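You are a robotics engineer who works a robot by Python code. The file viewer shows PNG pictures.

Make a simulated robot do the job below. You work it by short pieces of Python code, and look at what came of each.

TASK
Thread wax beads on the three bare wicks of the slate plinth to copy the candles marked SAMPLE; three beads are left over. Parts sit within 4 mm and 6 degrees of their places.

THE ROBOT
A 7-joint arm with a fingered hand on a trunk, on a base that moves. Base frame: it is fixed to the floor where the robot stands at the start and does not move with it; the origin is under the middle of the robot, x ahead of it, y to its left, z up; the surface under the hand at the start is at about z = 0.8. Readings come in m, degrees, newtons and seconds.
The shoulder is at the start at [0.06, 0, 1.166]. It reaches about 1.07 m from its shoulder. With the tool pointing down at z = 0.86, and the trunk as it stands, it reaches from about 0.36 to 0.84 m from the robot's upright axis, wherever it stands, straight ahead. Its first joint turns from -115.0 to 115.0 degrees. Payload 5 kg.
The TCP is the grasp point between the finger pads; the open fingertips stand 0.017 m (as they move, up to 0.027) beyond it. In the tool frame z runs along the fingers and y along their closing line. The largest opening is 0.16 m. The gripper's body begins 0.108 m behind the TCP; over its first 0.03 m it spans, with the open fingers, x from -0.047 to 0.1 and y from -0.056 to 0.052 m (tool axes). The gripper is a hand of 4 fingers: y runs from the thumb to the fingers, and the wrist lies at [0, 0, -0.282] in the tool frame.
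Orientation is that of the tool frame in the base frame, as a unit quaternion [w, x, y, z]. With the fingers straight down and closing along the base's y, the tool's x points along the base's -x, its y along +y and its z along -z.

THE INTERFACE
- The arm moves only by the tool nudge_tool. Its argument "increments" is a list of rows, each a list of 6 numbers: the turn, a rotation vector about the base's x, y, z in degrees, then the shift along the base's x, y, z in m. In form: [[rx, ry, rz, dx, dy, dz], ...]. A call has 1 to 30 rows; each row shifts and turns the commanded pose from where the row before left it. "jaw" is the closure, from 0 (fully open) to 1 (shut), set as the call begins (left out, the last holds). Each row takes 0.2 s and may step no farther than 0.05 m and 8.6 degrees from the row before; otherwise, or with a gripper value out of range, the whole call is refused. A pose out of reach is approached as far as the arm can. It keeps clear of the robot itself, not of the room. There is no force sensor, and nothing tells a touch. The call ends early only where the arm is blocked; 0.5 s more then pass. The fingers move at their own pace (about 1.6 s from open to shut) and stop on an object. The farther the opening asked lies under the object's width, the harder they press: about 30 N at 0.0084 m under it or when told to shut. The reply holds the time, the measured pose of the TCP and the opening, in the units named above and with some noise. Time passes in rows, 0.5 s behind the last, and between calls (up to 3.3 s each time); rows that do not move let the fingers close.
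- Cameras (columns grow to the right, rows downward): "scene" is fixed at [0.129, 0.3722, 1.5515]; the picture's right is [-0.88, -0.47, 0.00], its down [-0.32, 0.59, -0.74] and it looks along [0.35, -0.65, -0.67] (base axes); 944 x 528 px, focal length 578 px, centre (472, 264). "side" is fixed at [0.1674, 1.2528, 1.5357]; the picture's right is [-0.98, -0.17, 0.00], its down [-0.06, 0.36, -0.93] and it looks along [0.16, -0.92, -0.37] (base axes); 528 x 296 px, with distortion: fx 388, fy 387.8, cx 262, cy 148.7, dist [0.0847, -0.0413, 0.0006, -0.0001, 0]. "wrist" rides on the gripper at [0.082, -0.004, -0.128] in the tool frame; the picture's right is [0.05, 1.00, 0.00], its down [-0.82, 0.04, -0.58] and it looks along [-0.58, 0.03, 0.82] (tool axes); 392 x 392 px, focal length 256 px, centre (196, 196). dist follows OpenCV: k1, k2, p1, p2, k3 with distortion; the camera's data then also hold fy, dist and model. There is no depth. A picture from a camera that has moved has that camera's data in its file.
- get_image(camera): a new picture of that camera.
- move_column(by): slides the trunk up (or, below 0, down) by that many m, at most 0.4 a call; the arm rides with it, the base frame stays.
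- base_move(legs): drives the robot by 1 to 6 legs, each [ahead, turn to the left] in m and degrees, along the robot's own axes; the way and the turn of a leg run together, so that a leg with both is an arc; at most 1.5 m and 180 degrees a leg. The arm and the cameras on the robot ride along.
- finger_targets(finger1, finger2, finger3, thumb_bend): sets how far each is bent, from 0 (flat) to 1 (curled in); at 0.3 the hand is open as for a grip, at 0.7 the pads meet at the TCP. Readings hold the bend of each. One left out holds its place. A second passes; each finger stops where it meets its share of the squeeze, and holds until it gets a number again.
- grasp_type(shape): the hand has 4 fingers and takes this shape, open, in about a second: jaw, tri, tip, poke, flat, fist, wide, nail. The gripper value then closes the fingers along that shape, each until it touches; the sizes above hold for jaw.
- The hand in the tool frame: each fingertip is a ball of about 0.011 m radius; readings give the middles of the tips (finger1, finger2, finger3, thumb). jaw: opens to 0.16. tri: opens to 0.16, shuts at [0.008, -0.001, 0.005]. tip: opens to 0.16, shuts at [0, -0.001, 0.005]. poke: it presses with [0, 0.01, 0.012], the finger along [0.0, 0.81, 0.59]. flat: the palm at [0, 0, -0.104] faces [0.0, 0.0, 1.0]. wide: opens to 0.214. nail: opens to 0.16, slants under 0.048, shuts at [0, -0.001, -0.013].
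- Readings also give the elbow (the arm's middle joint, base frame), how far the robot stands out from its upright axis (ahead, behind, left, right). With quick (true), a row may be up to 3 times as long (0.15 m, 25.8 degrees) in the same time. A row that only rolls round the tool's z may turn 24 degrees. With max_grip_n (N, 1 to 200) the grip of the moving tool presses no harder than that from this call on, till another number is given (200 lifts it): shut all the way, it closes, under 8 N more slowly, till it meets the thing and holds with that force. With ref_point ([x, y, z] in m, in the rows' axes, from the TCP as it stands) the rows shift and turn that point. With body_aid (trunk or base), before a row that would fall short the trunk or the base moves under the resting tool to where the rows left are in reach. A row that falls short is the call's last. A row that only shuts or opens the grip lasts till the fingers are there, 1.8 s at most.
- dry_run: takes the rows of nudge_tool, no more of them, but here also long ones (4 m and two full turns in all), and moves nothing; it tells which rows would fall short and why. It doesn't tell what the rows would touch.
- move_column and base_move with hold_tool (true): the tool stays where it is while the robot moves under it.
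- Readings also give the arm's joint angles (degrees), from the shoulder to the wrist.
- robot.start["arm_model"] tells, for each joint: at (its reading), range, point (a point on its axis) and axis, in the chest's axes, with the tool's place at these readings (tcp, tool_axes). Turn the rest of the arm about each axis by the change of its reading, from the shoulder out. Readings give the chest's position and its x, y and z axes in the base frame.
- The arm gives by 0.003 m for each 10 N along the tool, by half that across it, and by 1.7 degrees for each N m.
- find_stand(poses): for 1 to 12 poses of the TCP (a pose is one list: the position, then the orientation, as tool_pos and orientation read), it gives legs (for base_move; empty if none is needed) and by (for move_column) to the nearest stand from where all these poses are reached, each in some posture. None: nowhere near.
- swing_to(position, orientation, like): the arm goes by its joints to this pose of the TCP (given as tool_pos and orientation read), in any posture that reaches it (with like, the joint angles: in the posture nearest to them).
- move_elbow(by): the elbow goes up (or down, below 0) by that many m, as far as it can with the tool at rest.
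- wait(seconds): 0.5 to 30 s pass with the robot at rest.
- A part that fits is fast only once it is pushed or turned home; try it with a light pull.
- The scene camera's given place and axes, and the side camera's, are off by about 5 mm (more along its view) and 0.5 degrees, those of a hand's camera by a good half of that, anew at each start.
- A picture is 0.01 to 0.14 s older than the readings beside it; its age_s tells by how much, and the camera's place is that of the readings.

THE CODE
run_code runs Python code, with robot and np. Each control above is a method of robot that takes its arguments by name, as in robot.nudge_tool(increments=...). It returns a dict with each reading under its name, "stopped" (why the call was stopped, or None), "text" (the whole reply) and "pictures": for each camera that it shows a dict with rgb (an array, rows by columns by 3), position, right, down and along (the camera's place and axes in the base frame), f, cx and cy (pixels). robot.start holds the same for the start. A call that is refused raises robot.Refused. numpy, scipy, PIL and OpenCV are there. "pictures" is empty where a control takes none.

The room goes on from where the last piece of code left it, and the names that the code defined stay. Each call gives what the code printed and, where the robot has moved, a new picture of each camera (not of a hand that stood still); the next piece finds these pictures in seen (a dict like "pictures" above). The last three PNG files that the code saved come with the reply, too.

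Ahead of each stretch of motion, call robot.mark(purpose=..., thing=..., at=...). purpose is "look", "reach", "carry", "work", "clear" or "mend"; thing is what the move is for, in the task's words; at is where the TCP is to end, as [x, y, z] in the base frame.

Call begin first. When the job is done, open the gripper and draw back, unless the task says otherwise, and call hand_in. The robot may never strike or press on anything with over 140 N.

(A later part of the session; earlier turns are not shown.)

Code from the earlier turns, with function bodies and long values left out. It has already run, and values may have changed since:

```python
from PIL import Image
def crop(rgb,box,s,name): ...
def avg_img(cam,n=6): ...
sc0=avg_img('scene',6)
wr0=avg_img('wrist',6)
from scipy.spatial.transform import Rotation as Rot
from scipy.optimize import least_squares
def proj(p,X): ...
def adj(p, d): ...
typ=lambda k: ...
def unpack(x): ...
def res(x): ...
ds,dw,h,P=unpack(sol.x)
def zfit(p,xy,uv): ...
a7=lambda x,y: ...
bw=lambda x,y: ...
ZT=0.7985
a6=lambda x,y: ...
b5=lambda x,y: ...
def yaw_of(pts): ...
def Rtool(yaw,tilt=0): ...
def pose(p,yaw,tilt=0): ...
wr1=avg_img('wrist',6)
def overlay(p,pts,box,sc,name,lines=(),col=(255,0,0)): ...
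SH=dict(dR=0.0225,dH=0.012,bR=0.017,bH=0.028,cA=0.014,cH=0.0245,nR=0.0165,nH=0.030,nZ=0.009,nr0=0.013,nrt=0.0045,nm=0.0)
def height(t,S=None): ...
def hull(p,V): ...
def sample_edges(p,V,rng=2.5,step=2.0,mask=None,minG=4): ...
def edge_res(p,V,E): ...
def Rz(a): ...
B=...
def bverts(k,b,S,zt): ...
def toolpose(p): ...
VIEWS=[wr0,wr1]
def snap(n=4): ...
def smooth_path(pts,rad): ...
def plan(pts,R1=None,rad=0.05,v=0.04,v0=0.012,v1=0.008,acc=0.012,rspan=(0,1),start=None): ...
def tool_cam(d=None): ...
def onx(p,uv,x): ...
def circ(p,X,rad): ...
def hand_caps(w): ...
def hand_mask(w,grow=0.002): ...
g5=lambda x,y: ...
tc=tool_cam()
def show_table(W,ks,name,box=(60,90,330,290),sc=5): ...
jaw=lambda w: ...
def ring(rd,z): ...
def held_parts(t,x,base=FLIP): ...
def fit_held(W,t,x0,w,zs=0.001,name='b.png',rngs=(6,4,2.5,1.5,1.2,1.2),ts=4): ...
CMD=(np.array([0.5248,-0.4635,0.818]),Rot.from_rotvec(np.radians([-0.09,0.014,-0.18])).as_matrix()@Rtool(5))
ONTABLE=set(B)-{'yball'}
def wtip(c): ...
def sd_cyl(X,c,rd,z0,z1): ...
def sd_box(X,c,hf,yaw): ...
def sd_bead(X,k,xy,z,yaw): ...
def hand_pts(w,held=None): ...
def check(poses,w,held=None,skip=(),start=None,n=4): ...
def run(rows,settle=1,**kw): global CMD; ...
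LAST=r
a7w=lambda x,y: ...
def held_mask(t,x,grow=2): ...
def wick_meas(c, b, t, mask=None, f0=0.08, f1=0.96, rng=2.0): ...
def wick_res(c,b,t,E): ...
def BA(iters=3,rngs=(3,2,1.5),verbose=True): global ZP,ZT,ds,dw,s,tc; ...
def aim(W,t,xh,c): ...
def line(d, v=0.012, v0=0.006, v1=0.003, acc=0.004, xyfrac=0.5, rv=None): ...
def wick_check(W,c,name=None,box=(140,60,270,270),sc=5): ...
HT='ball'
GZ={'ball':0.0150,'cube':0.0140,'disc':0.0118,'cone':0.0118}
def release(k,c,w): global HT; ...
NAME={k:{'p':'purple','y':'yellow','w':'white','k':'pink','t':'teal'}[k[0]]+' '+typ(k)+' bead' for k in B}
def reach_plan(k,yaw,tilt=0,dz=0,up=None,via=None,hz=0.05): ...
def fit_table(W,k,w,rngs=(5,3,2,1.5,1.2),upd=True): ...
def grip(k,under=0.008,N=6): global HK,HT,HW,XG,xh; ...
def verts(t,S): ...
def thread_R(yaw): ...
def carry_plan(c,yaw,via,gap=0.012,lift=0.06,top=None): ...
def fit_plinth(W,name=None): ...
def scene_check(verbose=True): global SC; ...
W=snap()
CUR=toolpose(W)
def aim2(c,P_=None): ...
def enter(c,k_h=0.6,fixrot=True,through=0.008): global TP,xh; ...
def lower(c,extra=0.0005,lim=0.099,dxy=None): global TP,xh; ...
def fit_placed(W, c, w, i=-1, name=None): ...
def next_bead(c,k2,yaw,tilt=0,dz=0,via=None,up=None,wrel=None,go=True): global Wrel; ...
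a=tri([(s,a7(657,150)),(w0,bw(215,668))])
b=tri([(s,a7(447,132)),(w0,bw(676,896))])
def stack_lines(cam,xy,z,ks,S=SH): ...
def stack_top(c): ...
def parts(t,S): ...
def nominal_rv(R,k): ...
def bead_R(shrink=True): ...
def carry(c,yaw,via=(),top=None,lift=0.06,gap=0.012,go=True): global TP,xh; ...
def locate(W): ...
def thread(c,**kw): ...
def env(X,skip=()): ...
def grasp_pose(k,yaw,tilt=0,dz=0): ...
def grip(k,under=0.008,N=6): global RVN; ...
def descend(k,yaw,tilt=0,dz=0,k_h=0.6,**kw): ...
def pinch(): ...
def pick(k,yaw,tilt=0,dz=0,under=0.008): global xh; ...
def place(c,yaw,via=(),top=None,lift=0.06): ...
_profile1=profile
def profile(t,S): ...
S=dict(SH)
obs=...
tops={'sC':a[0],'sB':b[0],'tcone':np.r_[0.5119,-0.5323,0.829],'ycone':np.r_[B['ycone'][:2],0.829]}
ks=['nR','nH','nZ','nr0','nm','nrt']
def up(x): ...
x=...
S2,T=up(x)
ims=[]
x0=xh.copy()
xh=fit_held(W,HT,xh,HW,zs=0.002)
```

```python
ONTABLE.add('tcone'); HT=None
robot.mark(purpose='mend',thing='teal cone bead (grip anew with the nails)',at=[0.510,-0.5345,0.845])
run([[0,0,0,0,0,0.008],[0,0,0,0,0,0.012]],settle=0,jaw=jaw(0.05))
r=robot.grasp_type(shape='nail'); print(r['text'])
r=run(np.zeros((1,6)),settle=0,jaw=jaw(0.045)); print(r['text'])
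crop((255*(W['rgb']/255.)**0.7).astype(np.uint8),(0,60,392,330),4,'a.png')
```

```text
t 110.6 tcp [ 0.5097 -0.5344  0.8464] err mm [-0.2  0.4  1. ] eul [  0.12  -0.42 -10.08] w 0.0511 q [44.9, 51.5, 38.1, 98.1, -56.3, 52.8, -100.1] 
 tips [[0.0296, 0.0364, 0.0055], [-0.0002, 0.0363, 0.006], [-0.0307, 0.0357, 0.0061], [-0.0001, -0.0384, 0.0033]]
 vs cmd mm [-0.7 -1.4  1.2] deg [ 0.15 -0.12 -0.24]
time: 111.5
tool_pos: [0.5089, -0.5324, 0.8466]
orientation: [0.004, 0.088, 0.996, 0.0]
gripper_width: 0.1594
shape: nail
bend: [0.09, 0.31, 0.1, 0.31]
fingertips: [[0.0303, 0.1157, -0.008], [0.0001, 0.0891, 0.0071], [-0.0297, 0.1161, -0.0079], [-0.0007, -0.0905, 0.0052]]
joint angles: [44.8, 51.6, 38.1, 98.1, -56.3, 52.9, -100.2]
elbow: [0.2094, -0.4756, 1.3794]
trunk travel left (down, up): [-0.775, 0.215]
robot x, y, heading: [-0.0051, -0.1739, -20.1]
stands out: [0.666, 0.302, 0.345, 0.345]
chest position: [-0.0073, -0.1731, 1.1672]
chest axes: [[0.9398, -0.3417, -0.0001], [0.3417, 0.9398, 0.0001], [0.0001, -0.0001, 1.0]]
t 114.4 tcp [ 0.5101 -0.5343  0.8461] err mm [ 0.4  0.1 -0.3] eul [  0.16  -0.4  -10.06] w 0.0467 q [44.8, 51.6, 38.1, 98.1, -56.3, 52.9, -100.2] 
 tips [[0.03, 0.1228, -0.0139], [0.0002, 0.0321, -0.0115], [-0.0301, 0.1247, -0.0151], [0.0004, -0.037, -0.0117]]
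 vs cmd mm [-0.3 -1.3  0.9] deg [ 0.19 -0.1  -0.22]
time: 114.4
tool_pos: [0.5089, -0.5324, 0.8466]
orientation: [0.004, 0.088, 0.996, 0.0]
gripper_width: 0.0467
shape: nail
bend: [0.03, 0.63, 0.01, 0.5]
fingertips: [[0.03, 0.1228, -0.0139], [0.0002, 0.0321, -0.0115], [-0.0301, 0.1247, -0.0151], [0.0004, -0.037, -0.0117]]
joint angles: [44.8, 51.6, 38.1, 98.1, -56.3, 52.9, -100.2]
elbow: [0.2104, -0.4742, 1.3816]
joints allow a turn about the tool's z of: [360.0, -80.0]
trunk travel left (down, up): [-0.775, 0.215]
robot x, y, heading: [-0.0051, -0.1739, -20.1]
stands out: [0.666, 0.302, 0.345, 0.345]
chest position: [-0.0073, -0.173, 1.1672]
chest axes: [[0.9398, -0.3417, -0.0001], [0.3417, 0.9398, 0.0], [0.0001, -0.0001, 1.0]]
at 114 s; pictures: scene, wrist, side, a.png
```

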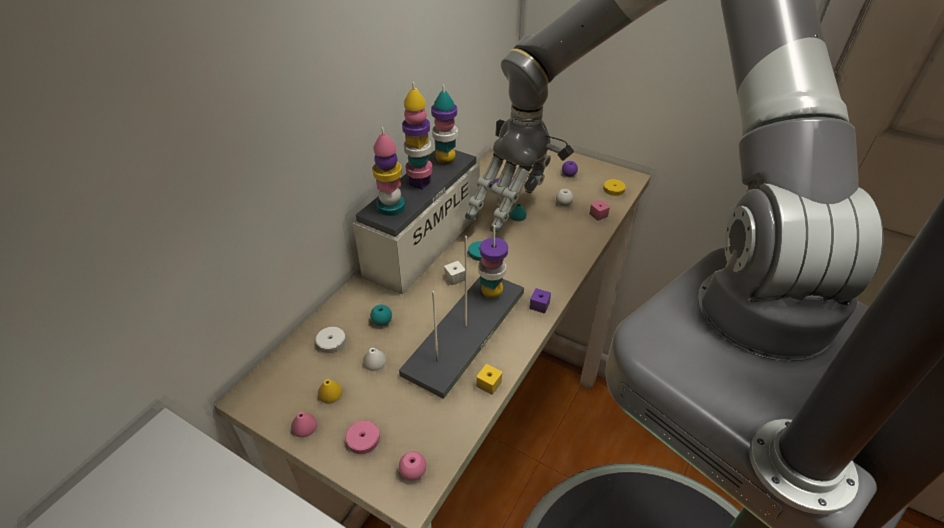

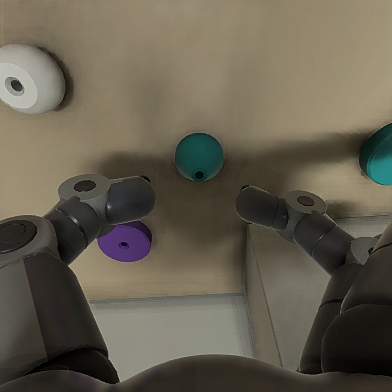

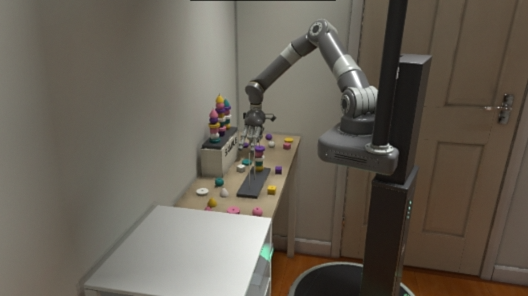

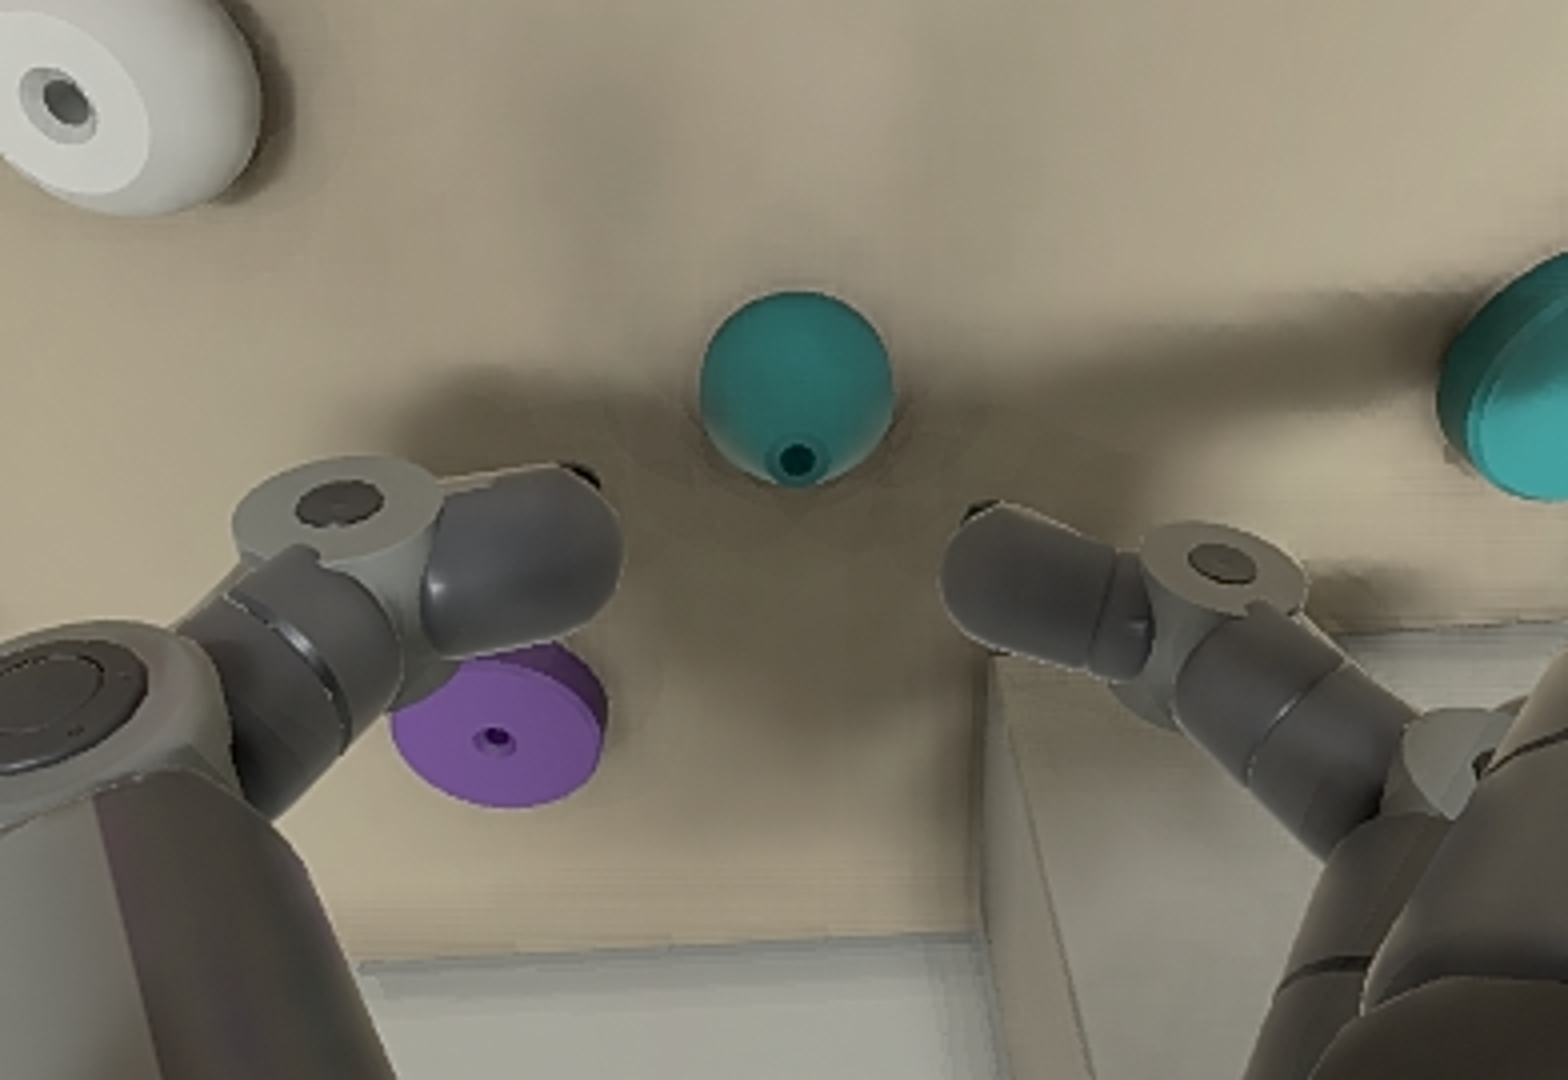

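```python
Wn=snap(10); g_=(255*(Wn['rgb']/255.)**0.6).astype(np.uint8); Wz=dict(Wn); Wz['rgb']=g_
tp=np.array(LAST['fingertips'])
i1=overlay(Wz,[proj(tc,tp[3])],(100,165,165,230),12,None,[circ(tc,tp[3],.012)]); i2=overlay(Wz,[proj(tc,tp[1])],(225,170,290,235),12,None,[circ(tc,tp[1],.0105)])
Image.fromarray(np.hstack([i1,i2])).save('a.png')
SC=avg_img('scene',6); SD=avg_img('side',6)
crop((255*(SC['rgb']/255.)**0.7).astype(np.uint8),(455,150,555,235),12,'b.png')
for nm,u in [('thumb nail',(149.5,181)),('thumb nail',(143,176)),('finger nail',(241,188.5)),('finger nail',(248,185.3))]:
    print(nm,[(onx(tc,u,x)*1e3).round(1) for x in(0,0.003,0.006)])
```

```text
thumb nail [array([  0. , -31.2,   7.8]), array([  3. , -30.4,   3.1]), array([  6. , -29.5,  -1.7])]
thumb nail [array([  0. , -36.3,  13.5]), array([  3. , -35.2,   8.6]), array([  6. , -34.2,   3.6])]
finger nail [array([ 0. , 26.2,  3.8]), array([ 3. , 25. , -0.8]), array([ 6. , 23.9, -5.4])]
finger nail [array([ 0. , 31.2,  7.9]), array([ 3. , 29.9,  3.1]), array([ 6. , 28.6, -1.6])]
at 114 s; pictures: a.png, b.png
```

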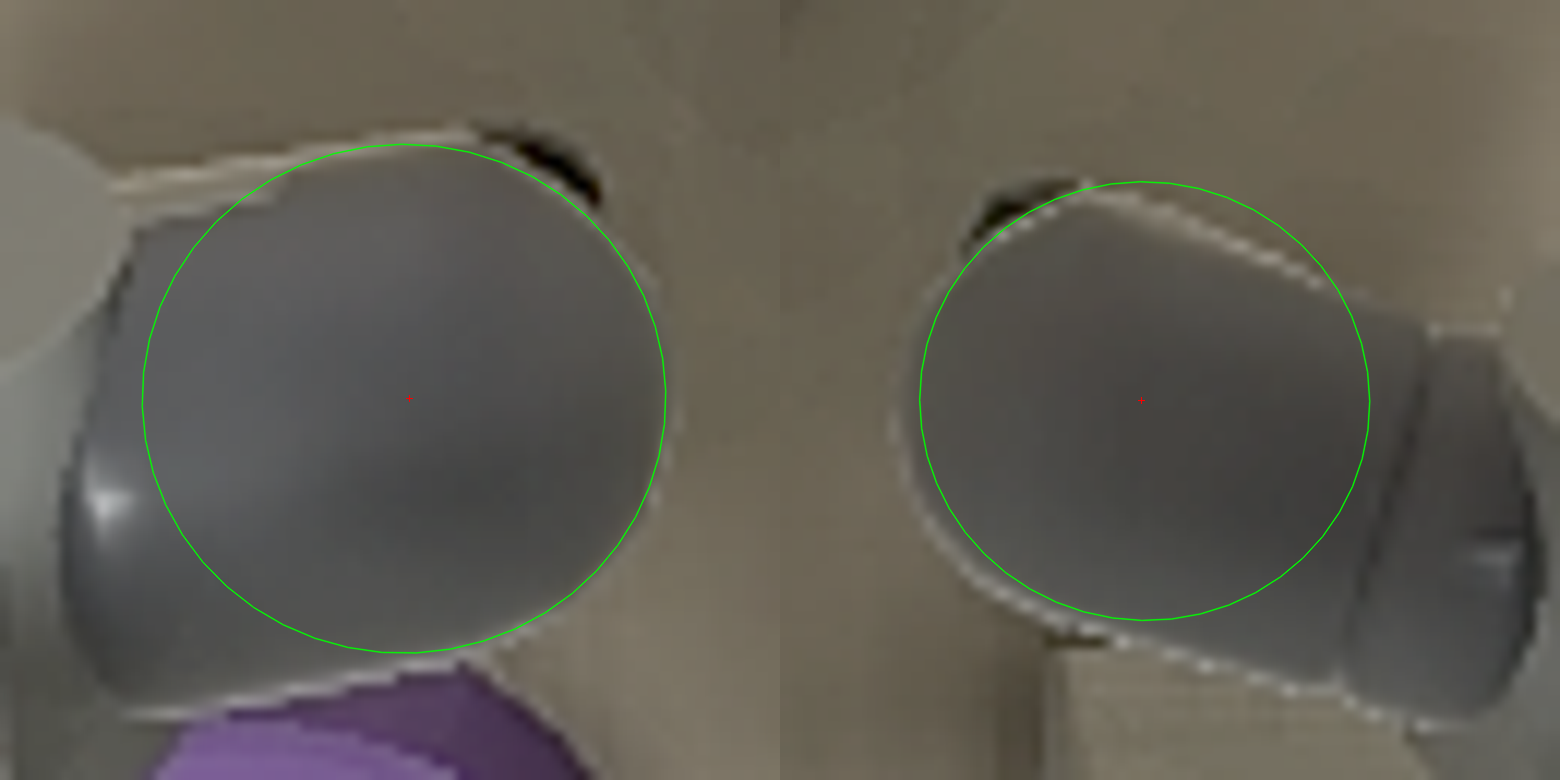

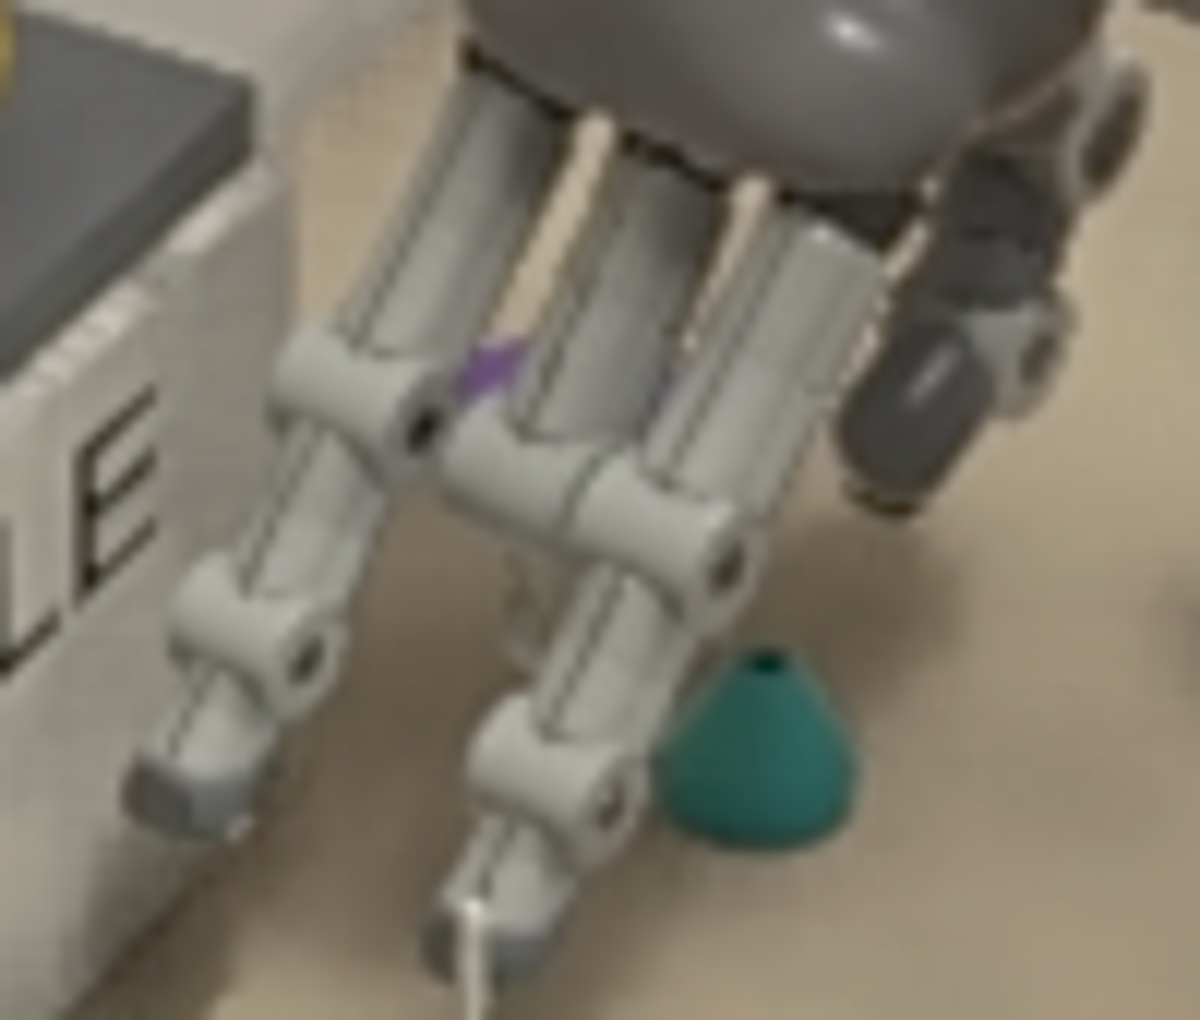

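```python
a4=lambda x,y:(x/4,60+y/4)
for nm,u,x in [('f2 DIP',a4(1222,563),0.0125),('f2 PIP',a4(1500,765),0.0135),('th IP',a4(340,503),0.0125),('th MCP',a4(20,700),0.015)]: print(nm,onx(tc,u,x).round(4))
SHAPE='nail'; _hc0=hand_caps
def hand_caps(w):
    if SHAPE!='nail': return _hc0(w)
    d=(w-0.0467)/2; C=[]
    t=(0,0.0321+d,-0.0118); a=(0,0.055+d,-0.026); b=(0,0.075+0.6*d,-0.062); c=(0,0.045,-0.105)
    C+=[(t,a,0.011),(a,b,0.0125),(b,c,0.0135),((-.004,*a[1:]),(.004,*a[1:]),0.013),((-.003,*b[1:]),(.003,*b[1:]),0.0155),(t,(0,t[1]-0.005,0),0.003)]
    for x in(0.03,-0.03):
        t=(x,0.124,-0.0145); a=(x,0.106,-0.04); b=(x,0.08,-0.066); c=(x,0.045,-0.105); C+=[(t,a,0.012),(a,b,0.014),(b,c,0.0145)]
    t=(0,-0.037+-d,-0.0118); a=(0,-0.063-d,-0.022); b=(0,-0.078-0.6*d,-0.058); c=(0,-0.04,-0.115)
    C+=[(t,a,0.013),(a,b,0.014),(b,c,0.017),((-0.003,*a[1:]),(0.003,*a[1:]),0.0145),((-0.003,*b[1:]),(0.003,*b[1:]),0.0185),(t,(0,t[1]+0.005,0),0.003)]
    return C
im=(255*(W['rgb']/255.)**0.7).astype(np.uint8); m=hand_mask(0.0467,0); im[m,0]=np.minimum(im[m,0].astype(int)+50,255); crop(im,(0,0,392,392),2,'a.png')
B['tcone'][:2]+=0; fit_table(W,'tcone',0.0467)
def nail_pose(k,yaw,h=0.8043):
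    R=Rtool(yaw); return np.r_[B[k][:2],h]-R@np.array([0.0012,-0.002,0]),R
for yaw in(20,27,33):
    g,R=nail_pose('tcone',yaw); check([(g+[0,0,0.02],R),(g,R)],0.0467,skip=['tcone'])
```

```text
f2 DIP [ 0.0125  0.0533 -0.0241]
f2 PIP [ 0.0135  0.0691 -0.0584]
th IP [ 0.0125 -0.0595 -0.0192]
th MCP [ 0.015  -0.0752 -0.0586]
tcone shift [-0.4  0.4 -0. ] -> [ 0.5098 -0.5338  0.    ] rms 0.42
clear mm: [('tdisc', -2, 2), ('box', 14, 1), ('pdisc2', 19, 2), ('wball', 45, 1)] of 2 rows
clear mm: [('tdisc', 13, 2), ('box', 14, 1), ('pdisc2', 15, 2), ('wball', 45, 1)] of 2 rows
clear mm: [('pdisc2', 12, 2), ('box', 14, 1), ('tdisc', 26, 2), ('wball', 45, 1)] of 2 rows
at 114 s; pictures: a.png
```

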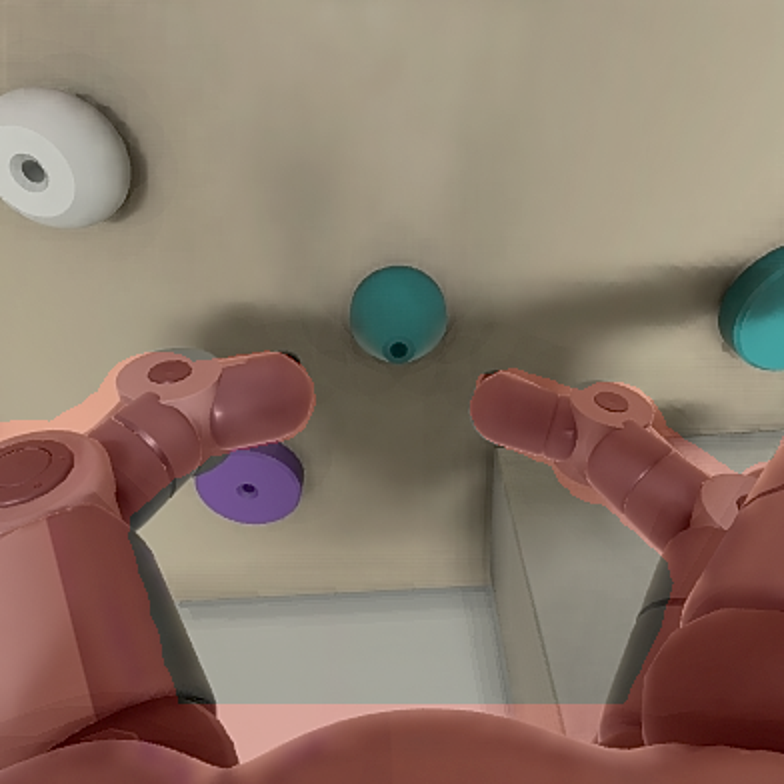

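```python
g,R=nail_pose('tcone',28); d=g-CUR[0]; rv=np.degrees(Rot.from_matrix(R@CUR[1].T).as_rotvec())
fz=np.array([2,3,4,4,4,5,7,7,4,2.]); fz/=fz.sum(); fr=np.array([3,6,7.5,7.5,7.5,5,1.5,0,0,0]); fr/=fr.sum()
rows=np.c_[np.outer(fr,rv),np.outer(fr,d[:2]),fz*d[2]]
p,Rr=CMD; poses=[]
for x in rows: p=p+x[3:]; Rr=Rot.from_rotvec(np.radians(x[:3])).as_matrix()@Rr; poses.append((p,Rr))
if check(poses,0.0467,skip=['tcone'])>0.004:
    robot.mark(purpose='mend',thing='teal cone bead (grip anew with the nails)',at=[float(v) for v in g])
    run(rows); fit_table(W,'tcone',0.0467); p,R=CUR; print('cone foot in tool mm',(R.T@(np.r_[B['tcone'][:2],ZT]-p)*1e3).round(1),LAST['tool_pos'])
    show_table(W,['tcone'],'a.png',box=(100,130,300,270),sc=7)
```

```text
clear mm: [('box', 14, 1), ('tdisc', 14, 10), ('pdisc2', 14, 10), ('wball', 47, 1)] of 10 rows
t 116.8 tcp [ 0.5086 -0.531   0.8037] err mm [-1.3  0.5 -0.6] eul [ 0.04  0.08 27.9 ] w 0.043 q [46.2, 57.9, 40.6, 97.1, -64.8, 52.9, -132.6] 
 tips [[0.0299, 0.1248, -0.0139], [-0.0002, 0.0324, -0.0105], [-0.0298, 0.1242, -0.0146], [-0.0004, -0.0345, -0.0147]]
 vs cmd mm [-1.6 -0.8  0.3] deg [ 0.21  0.13 -0.31]
tcone shift [-1.8  0.7  0. ] -> [ 5.079e-01 -5.332e-01  1.000e-04] rms 0.53
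cone foot in tool mm [ 1.6 -1.6  3.4] [0.5085, -0.5327, 0.8063]
at 117 s; pictures: scene, wrist, side, a.png
```

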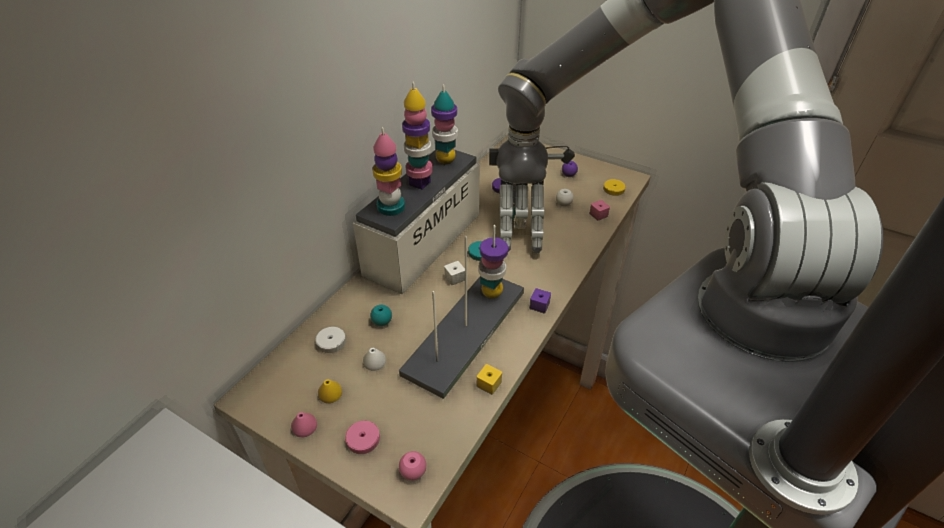

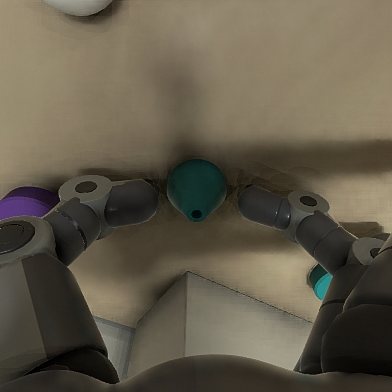

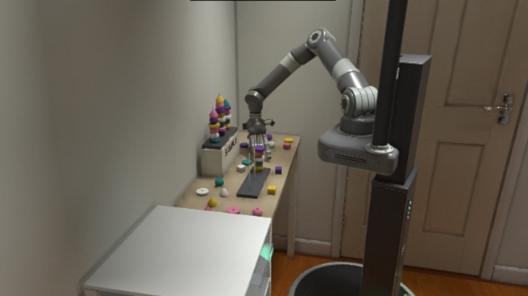

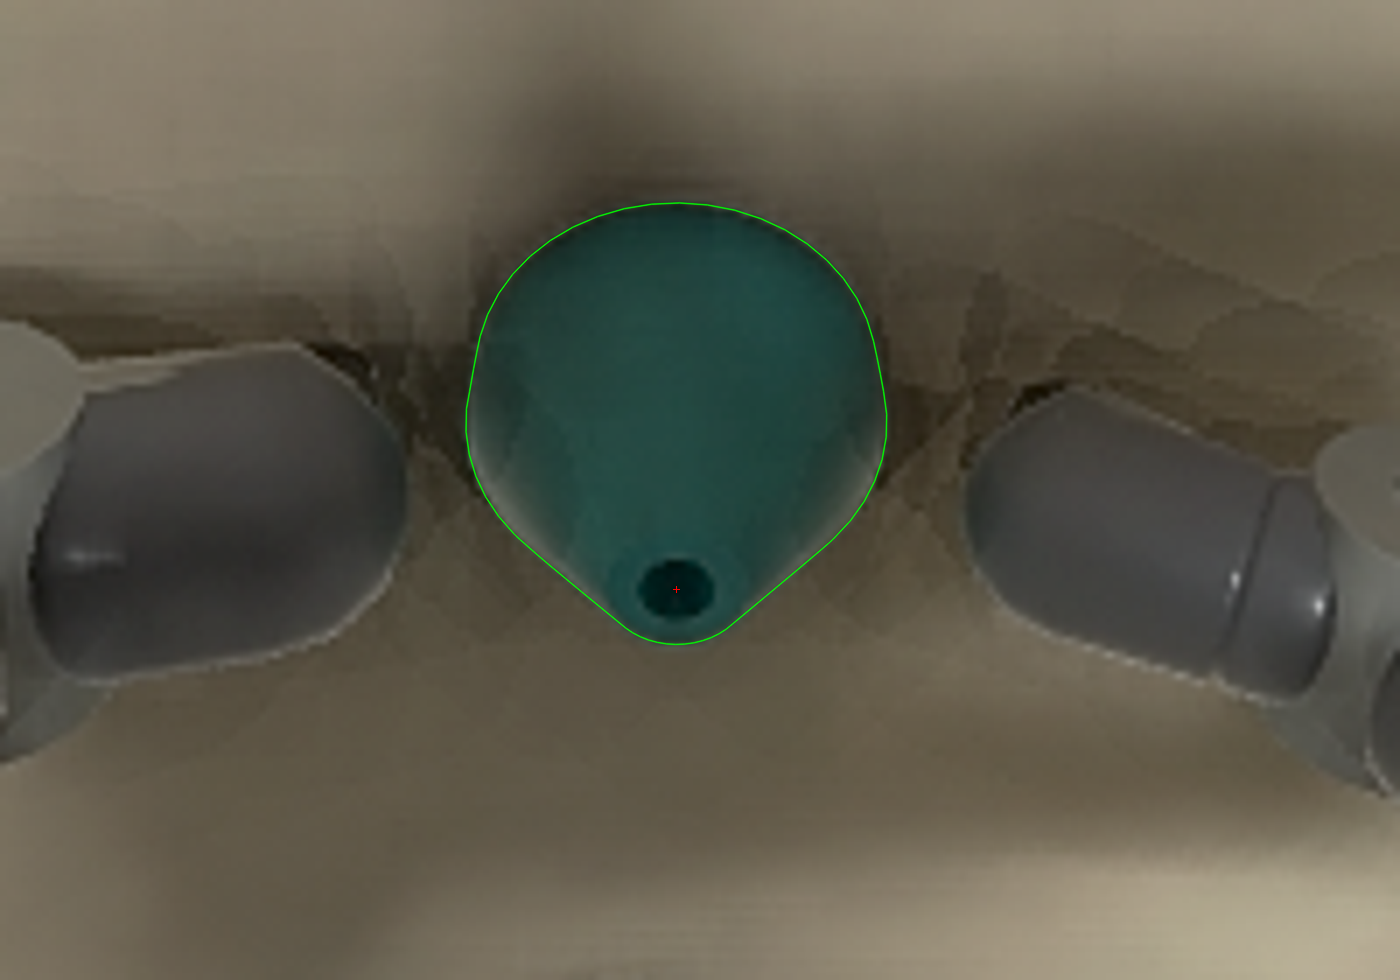

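```python
r=run(np.zeros((1,6)),settle=1,jaw=jaw(0.016),max_grip_n=5); p,R=CUR; HT='cone'; HK='tcone'; HW=LAST['gripper_width']; ONTABLE.discard('tcone'); RVN=nominal_rv(R,HK)
mid=R.T@(np.r_[B[HK][:2],ZT+height(HT)/2]-p); print(mid)
xh=fit_held(W,HT,np.r_[mid,RVN],HW,zs=0.001)
Wn=snap(10); crop((255*(Wn['rgb']/255.)**0.55).astype(np.uint8),(140,145,260,235),12,'a.png')
```

```text
t 118.1 tcp [ 0.5086 -0.5306  0.8038] err mm [-0.   0.4  0.1] eul [ 0.07  0.07 27.9 ] w 0.0275 q [46.2, 57.9, 40.7, 97.1, -64.8, 52.9, -132.6] 
 tips [[0.0301, 0.1087, -0.0044], [0.0004, 0.0237, -0.0111], [-0.0293, 0.1106, -0.003], [0.0003, -0.0274, -0.0141]]
 vs cmd mm [-1.6 -0.4  0.4] deg [ 0.24  0.14 -0.32]
[ 0.00175931 -0.00193722 -0.01080725]
held cone mid mm [  1.18  -1.05 -10.52] rot deg [0.1 0.5 0. ] rms 0.59 117
at 118 s; pictures: scene, wrist, side, b.png, a.png
```

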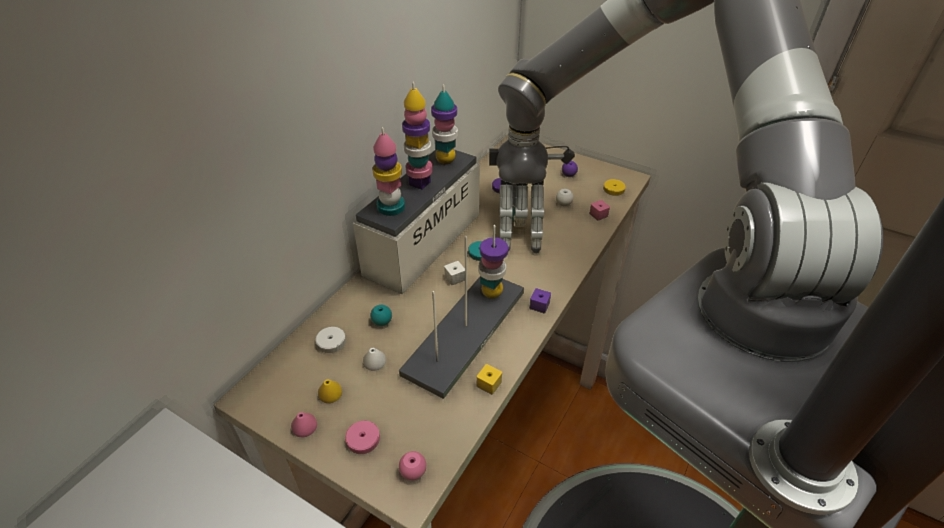

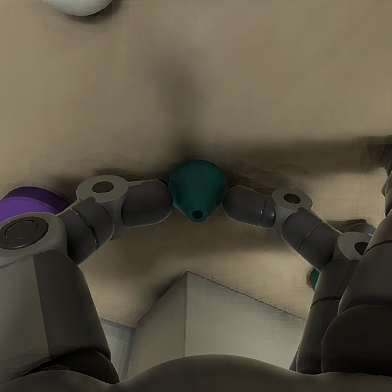

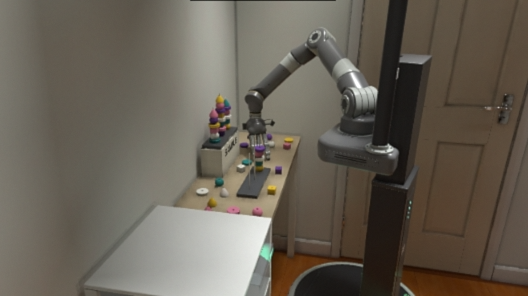

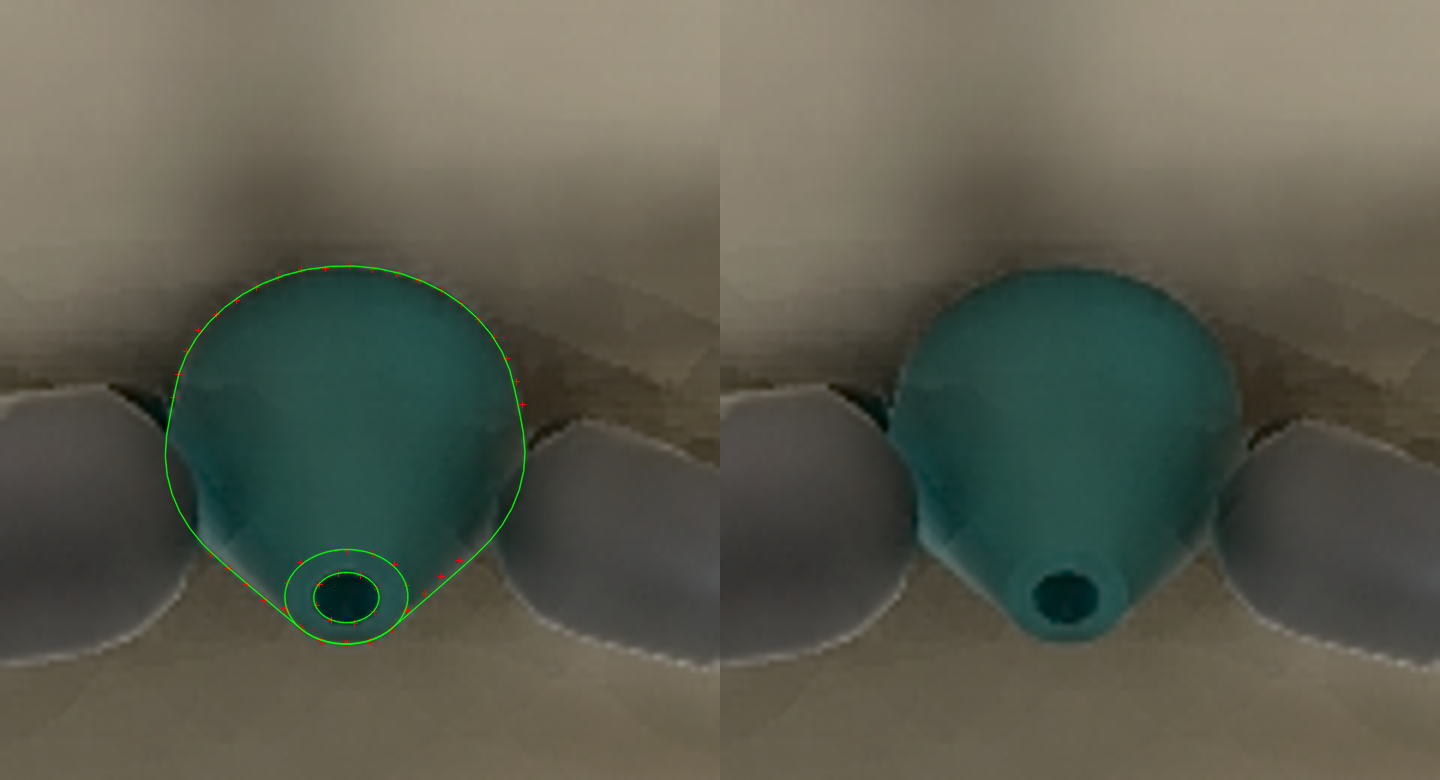

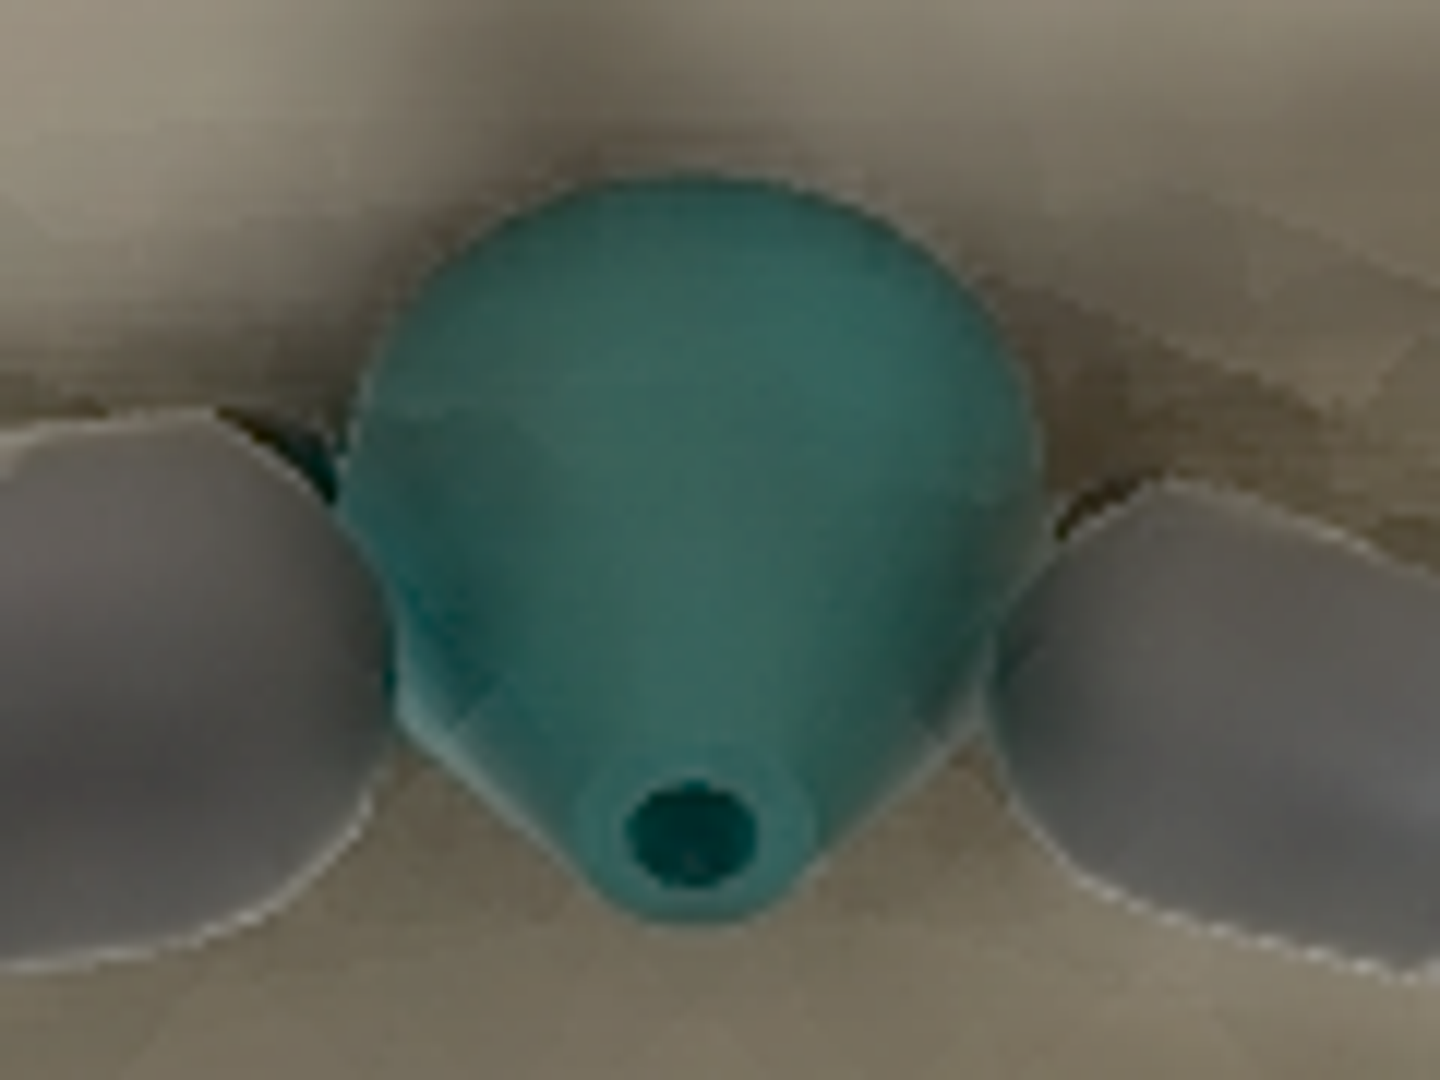

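```python
robot.mark(purpose='carry',thing=NAME[HK]+' to the right wick',at=[0.446,-0.285,0.935])
x0=xh.copy(); run([[0,0,0,0,0,0.003],[0,0,0,0,0,0.005]],settle=2); xh=fit_held(W,HT,xh,HW,zs=0.002); print(((xh-x0)*[1e3,1e3,1e3,57,57,57]).round(1))
```

```text
t 119.1 tcp [ 0.5094 -0.5313  0.8124] err mm [ 0.8 -0.6  0.6] eul [-0.08  0.03 27.84] w 0.0267 q [46.5, 57.0, 41.1, 97.3, -64.4, 53.4, -133.1] 
 tips [[0.0305, 0.0998, 0.0025], [0.0004, 0.0237, -0.0111], [-0.031, 0.1018, 0.0006], [-0.0006, -0.0271, -0.0131]]
 vs cmd mm [-0.8 -1.   1. ] deg [ 0.13  0.03 -0.37]
held cone mid mm [ 1.16 -1.04 -9.91] rot deg [-0.6  0.3  0. ] rms 0.69 115
[-0.   0.   0.6 -0.7 -0.1 -0. ]
at 119 s; pictures: scene, wrist, side, b.png
```

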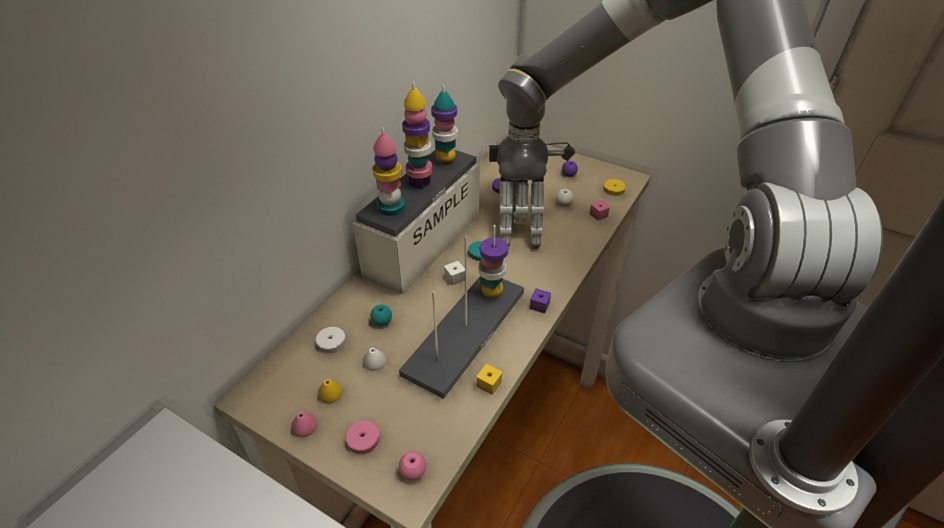

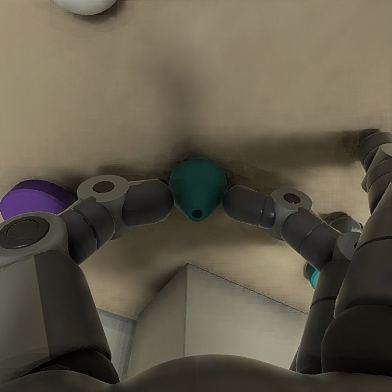

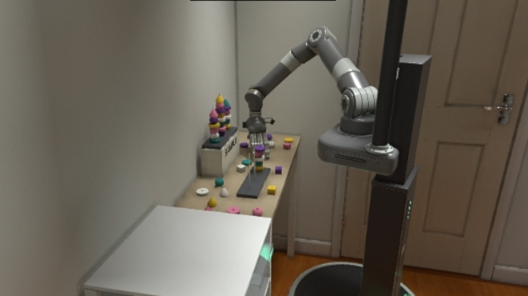

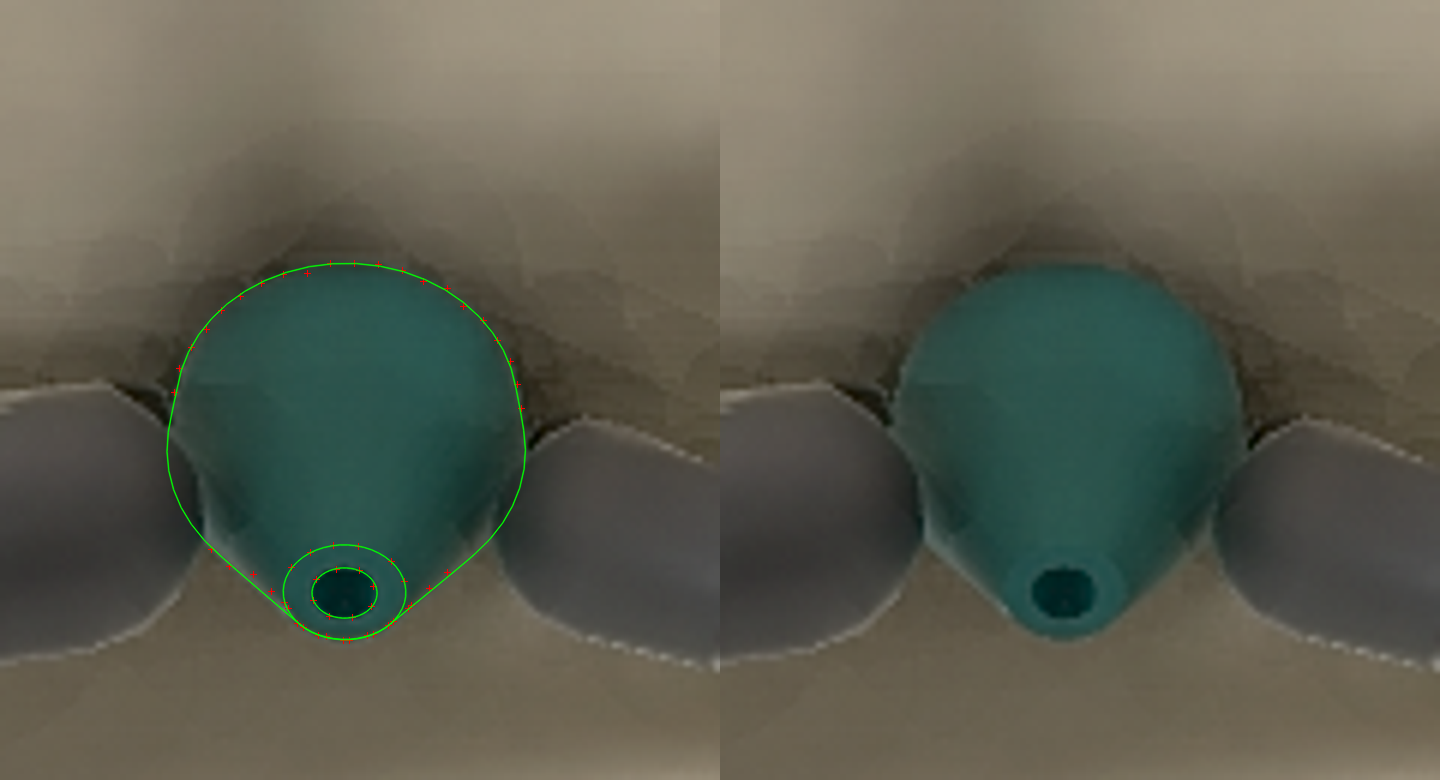

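```python
x0=xh.copy(); run([[0,0,0,0,0,0.008],[0,0,0,0,0,0.012],[0,0,0,0,0,0.008]],settle=3); xh=fit_held(W,HT,xh,HW,zs=0.002); print(((xh-x0)*[1e3,1e3,1e3,57,57,57]).round(1),LAST['bend'])
```

```text
t 120.4 tcp [ 0.51   -0.5307  0.8414] err mm [0.6 0.5 1. ] eul [ 2.000e-02 -6.000e-02  2.788e+01] w 0.0267 q [47.4, 54.2, 42.6, 98.0, -62.7, 55.7, -135.1] 
 tips [[0.0305, 0.0998, 0.0025], [0.0004, 0.0237, -0.0111], [-0.0299, 0.1017, 0.0008], [-0.0006, -0.0271, -0.0131]]
 vs cmd mm [-0.2 -0.5  2. ] deg [ 0.26 -0.   -0.34]
held cone mid mm [ 0.32 -0.91 -8.71] rot deg [-0.8  1.   0. ] rms 0.54 115
[-0.8  0.1  1.2 -0.2  0.7 -0. ] [0.23, 0.69, 0.22, 0.54]
at 120 s; pictures: scene, wrist, side, b.png
```

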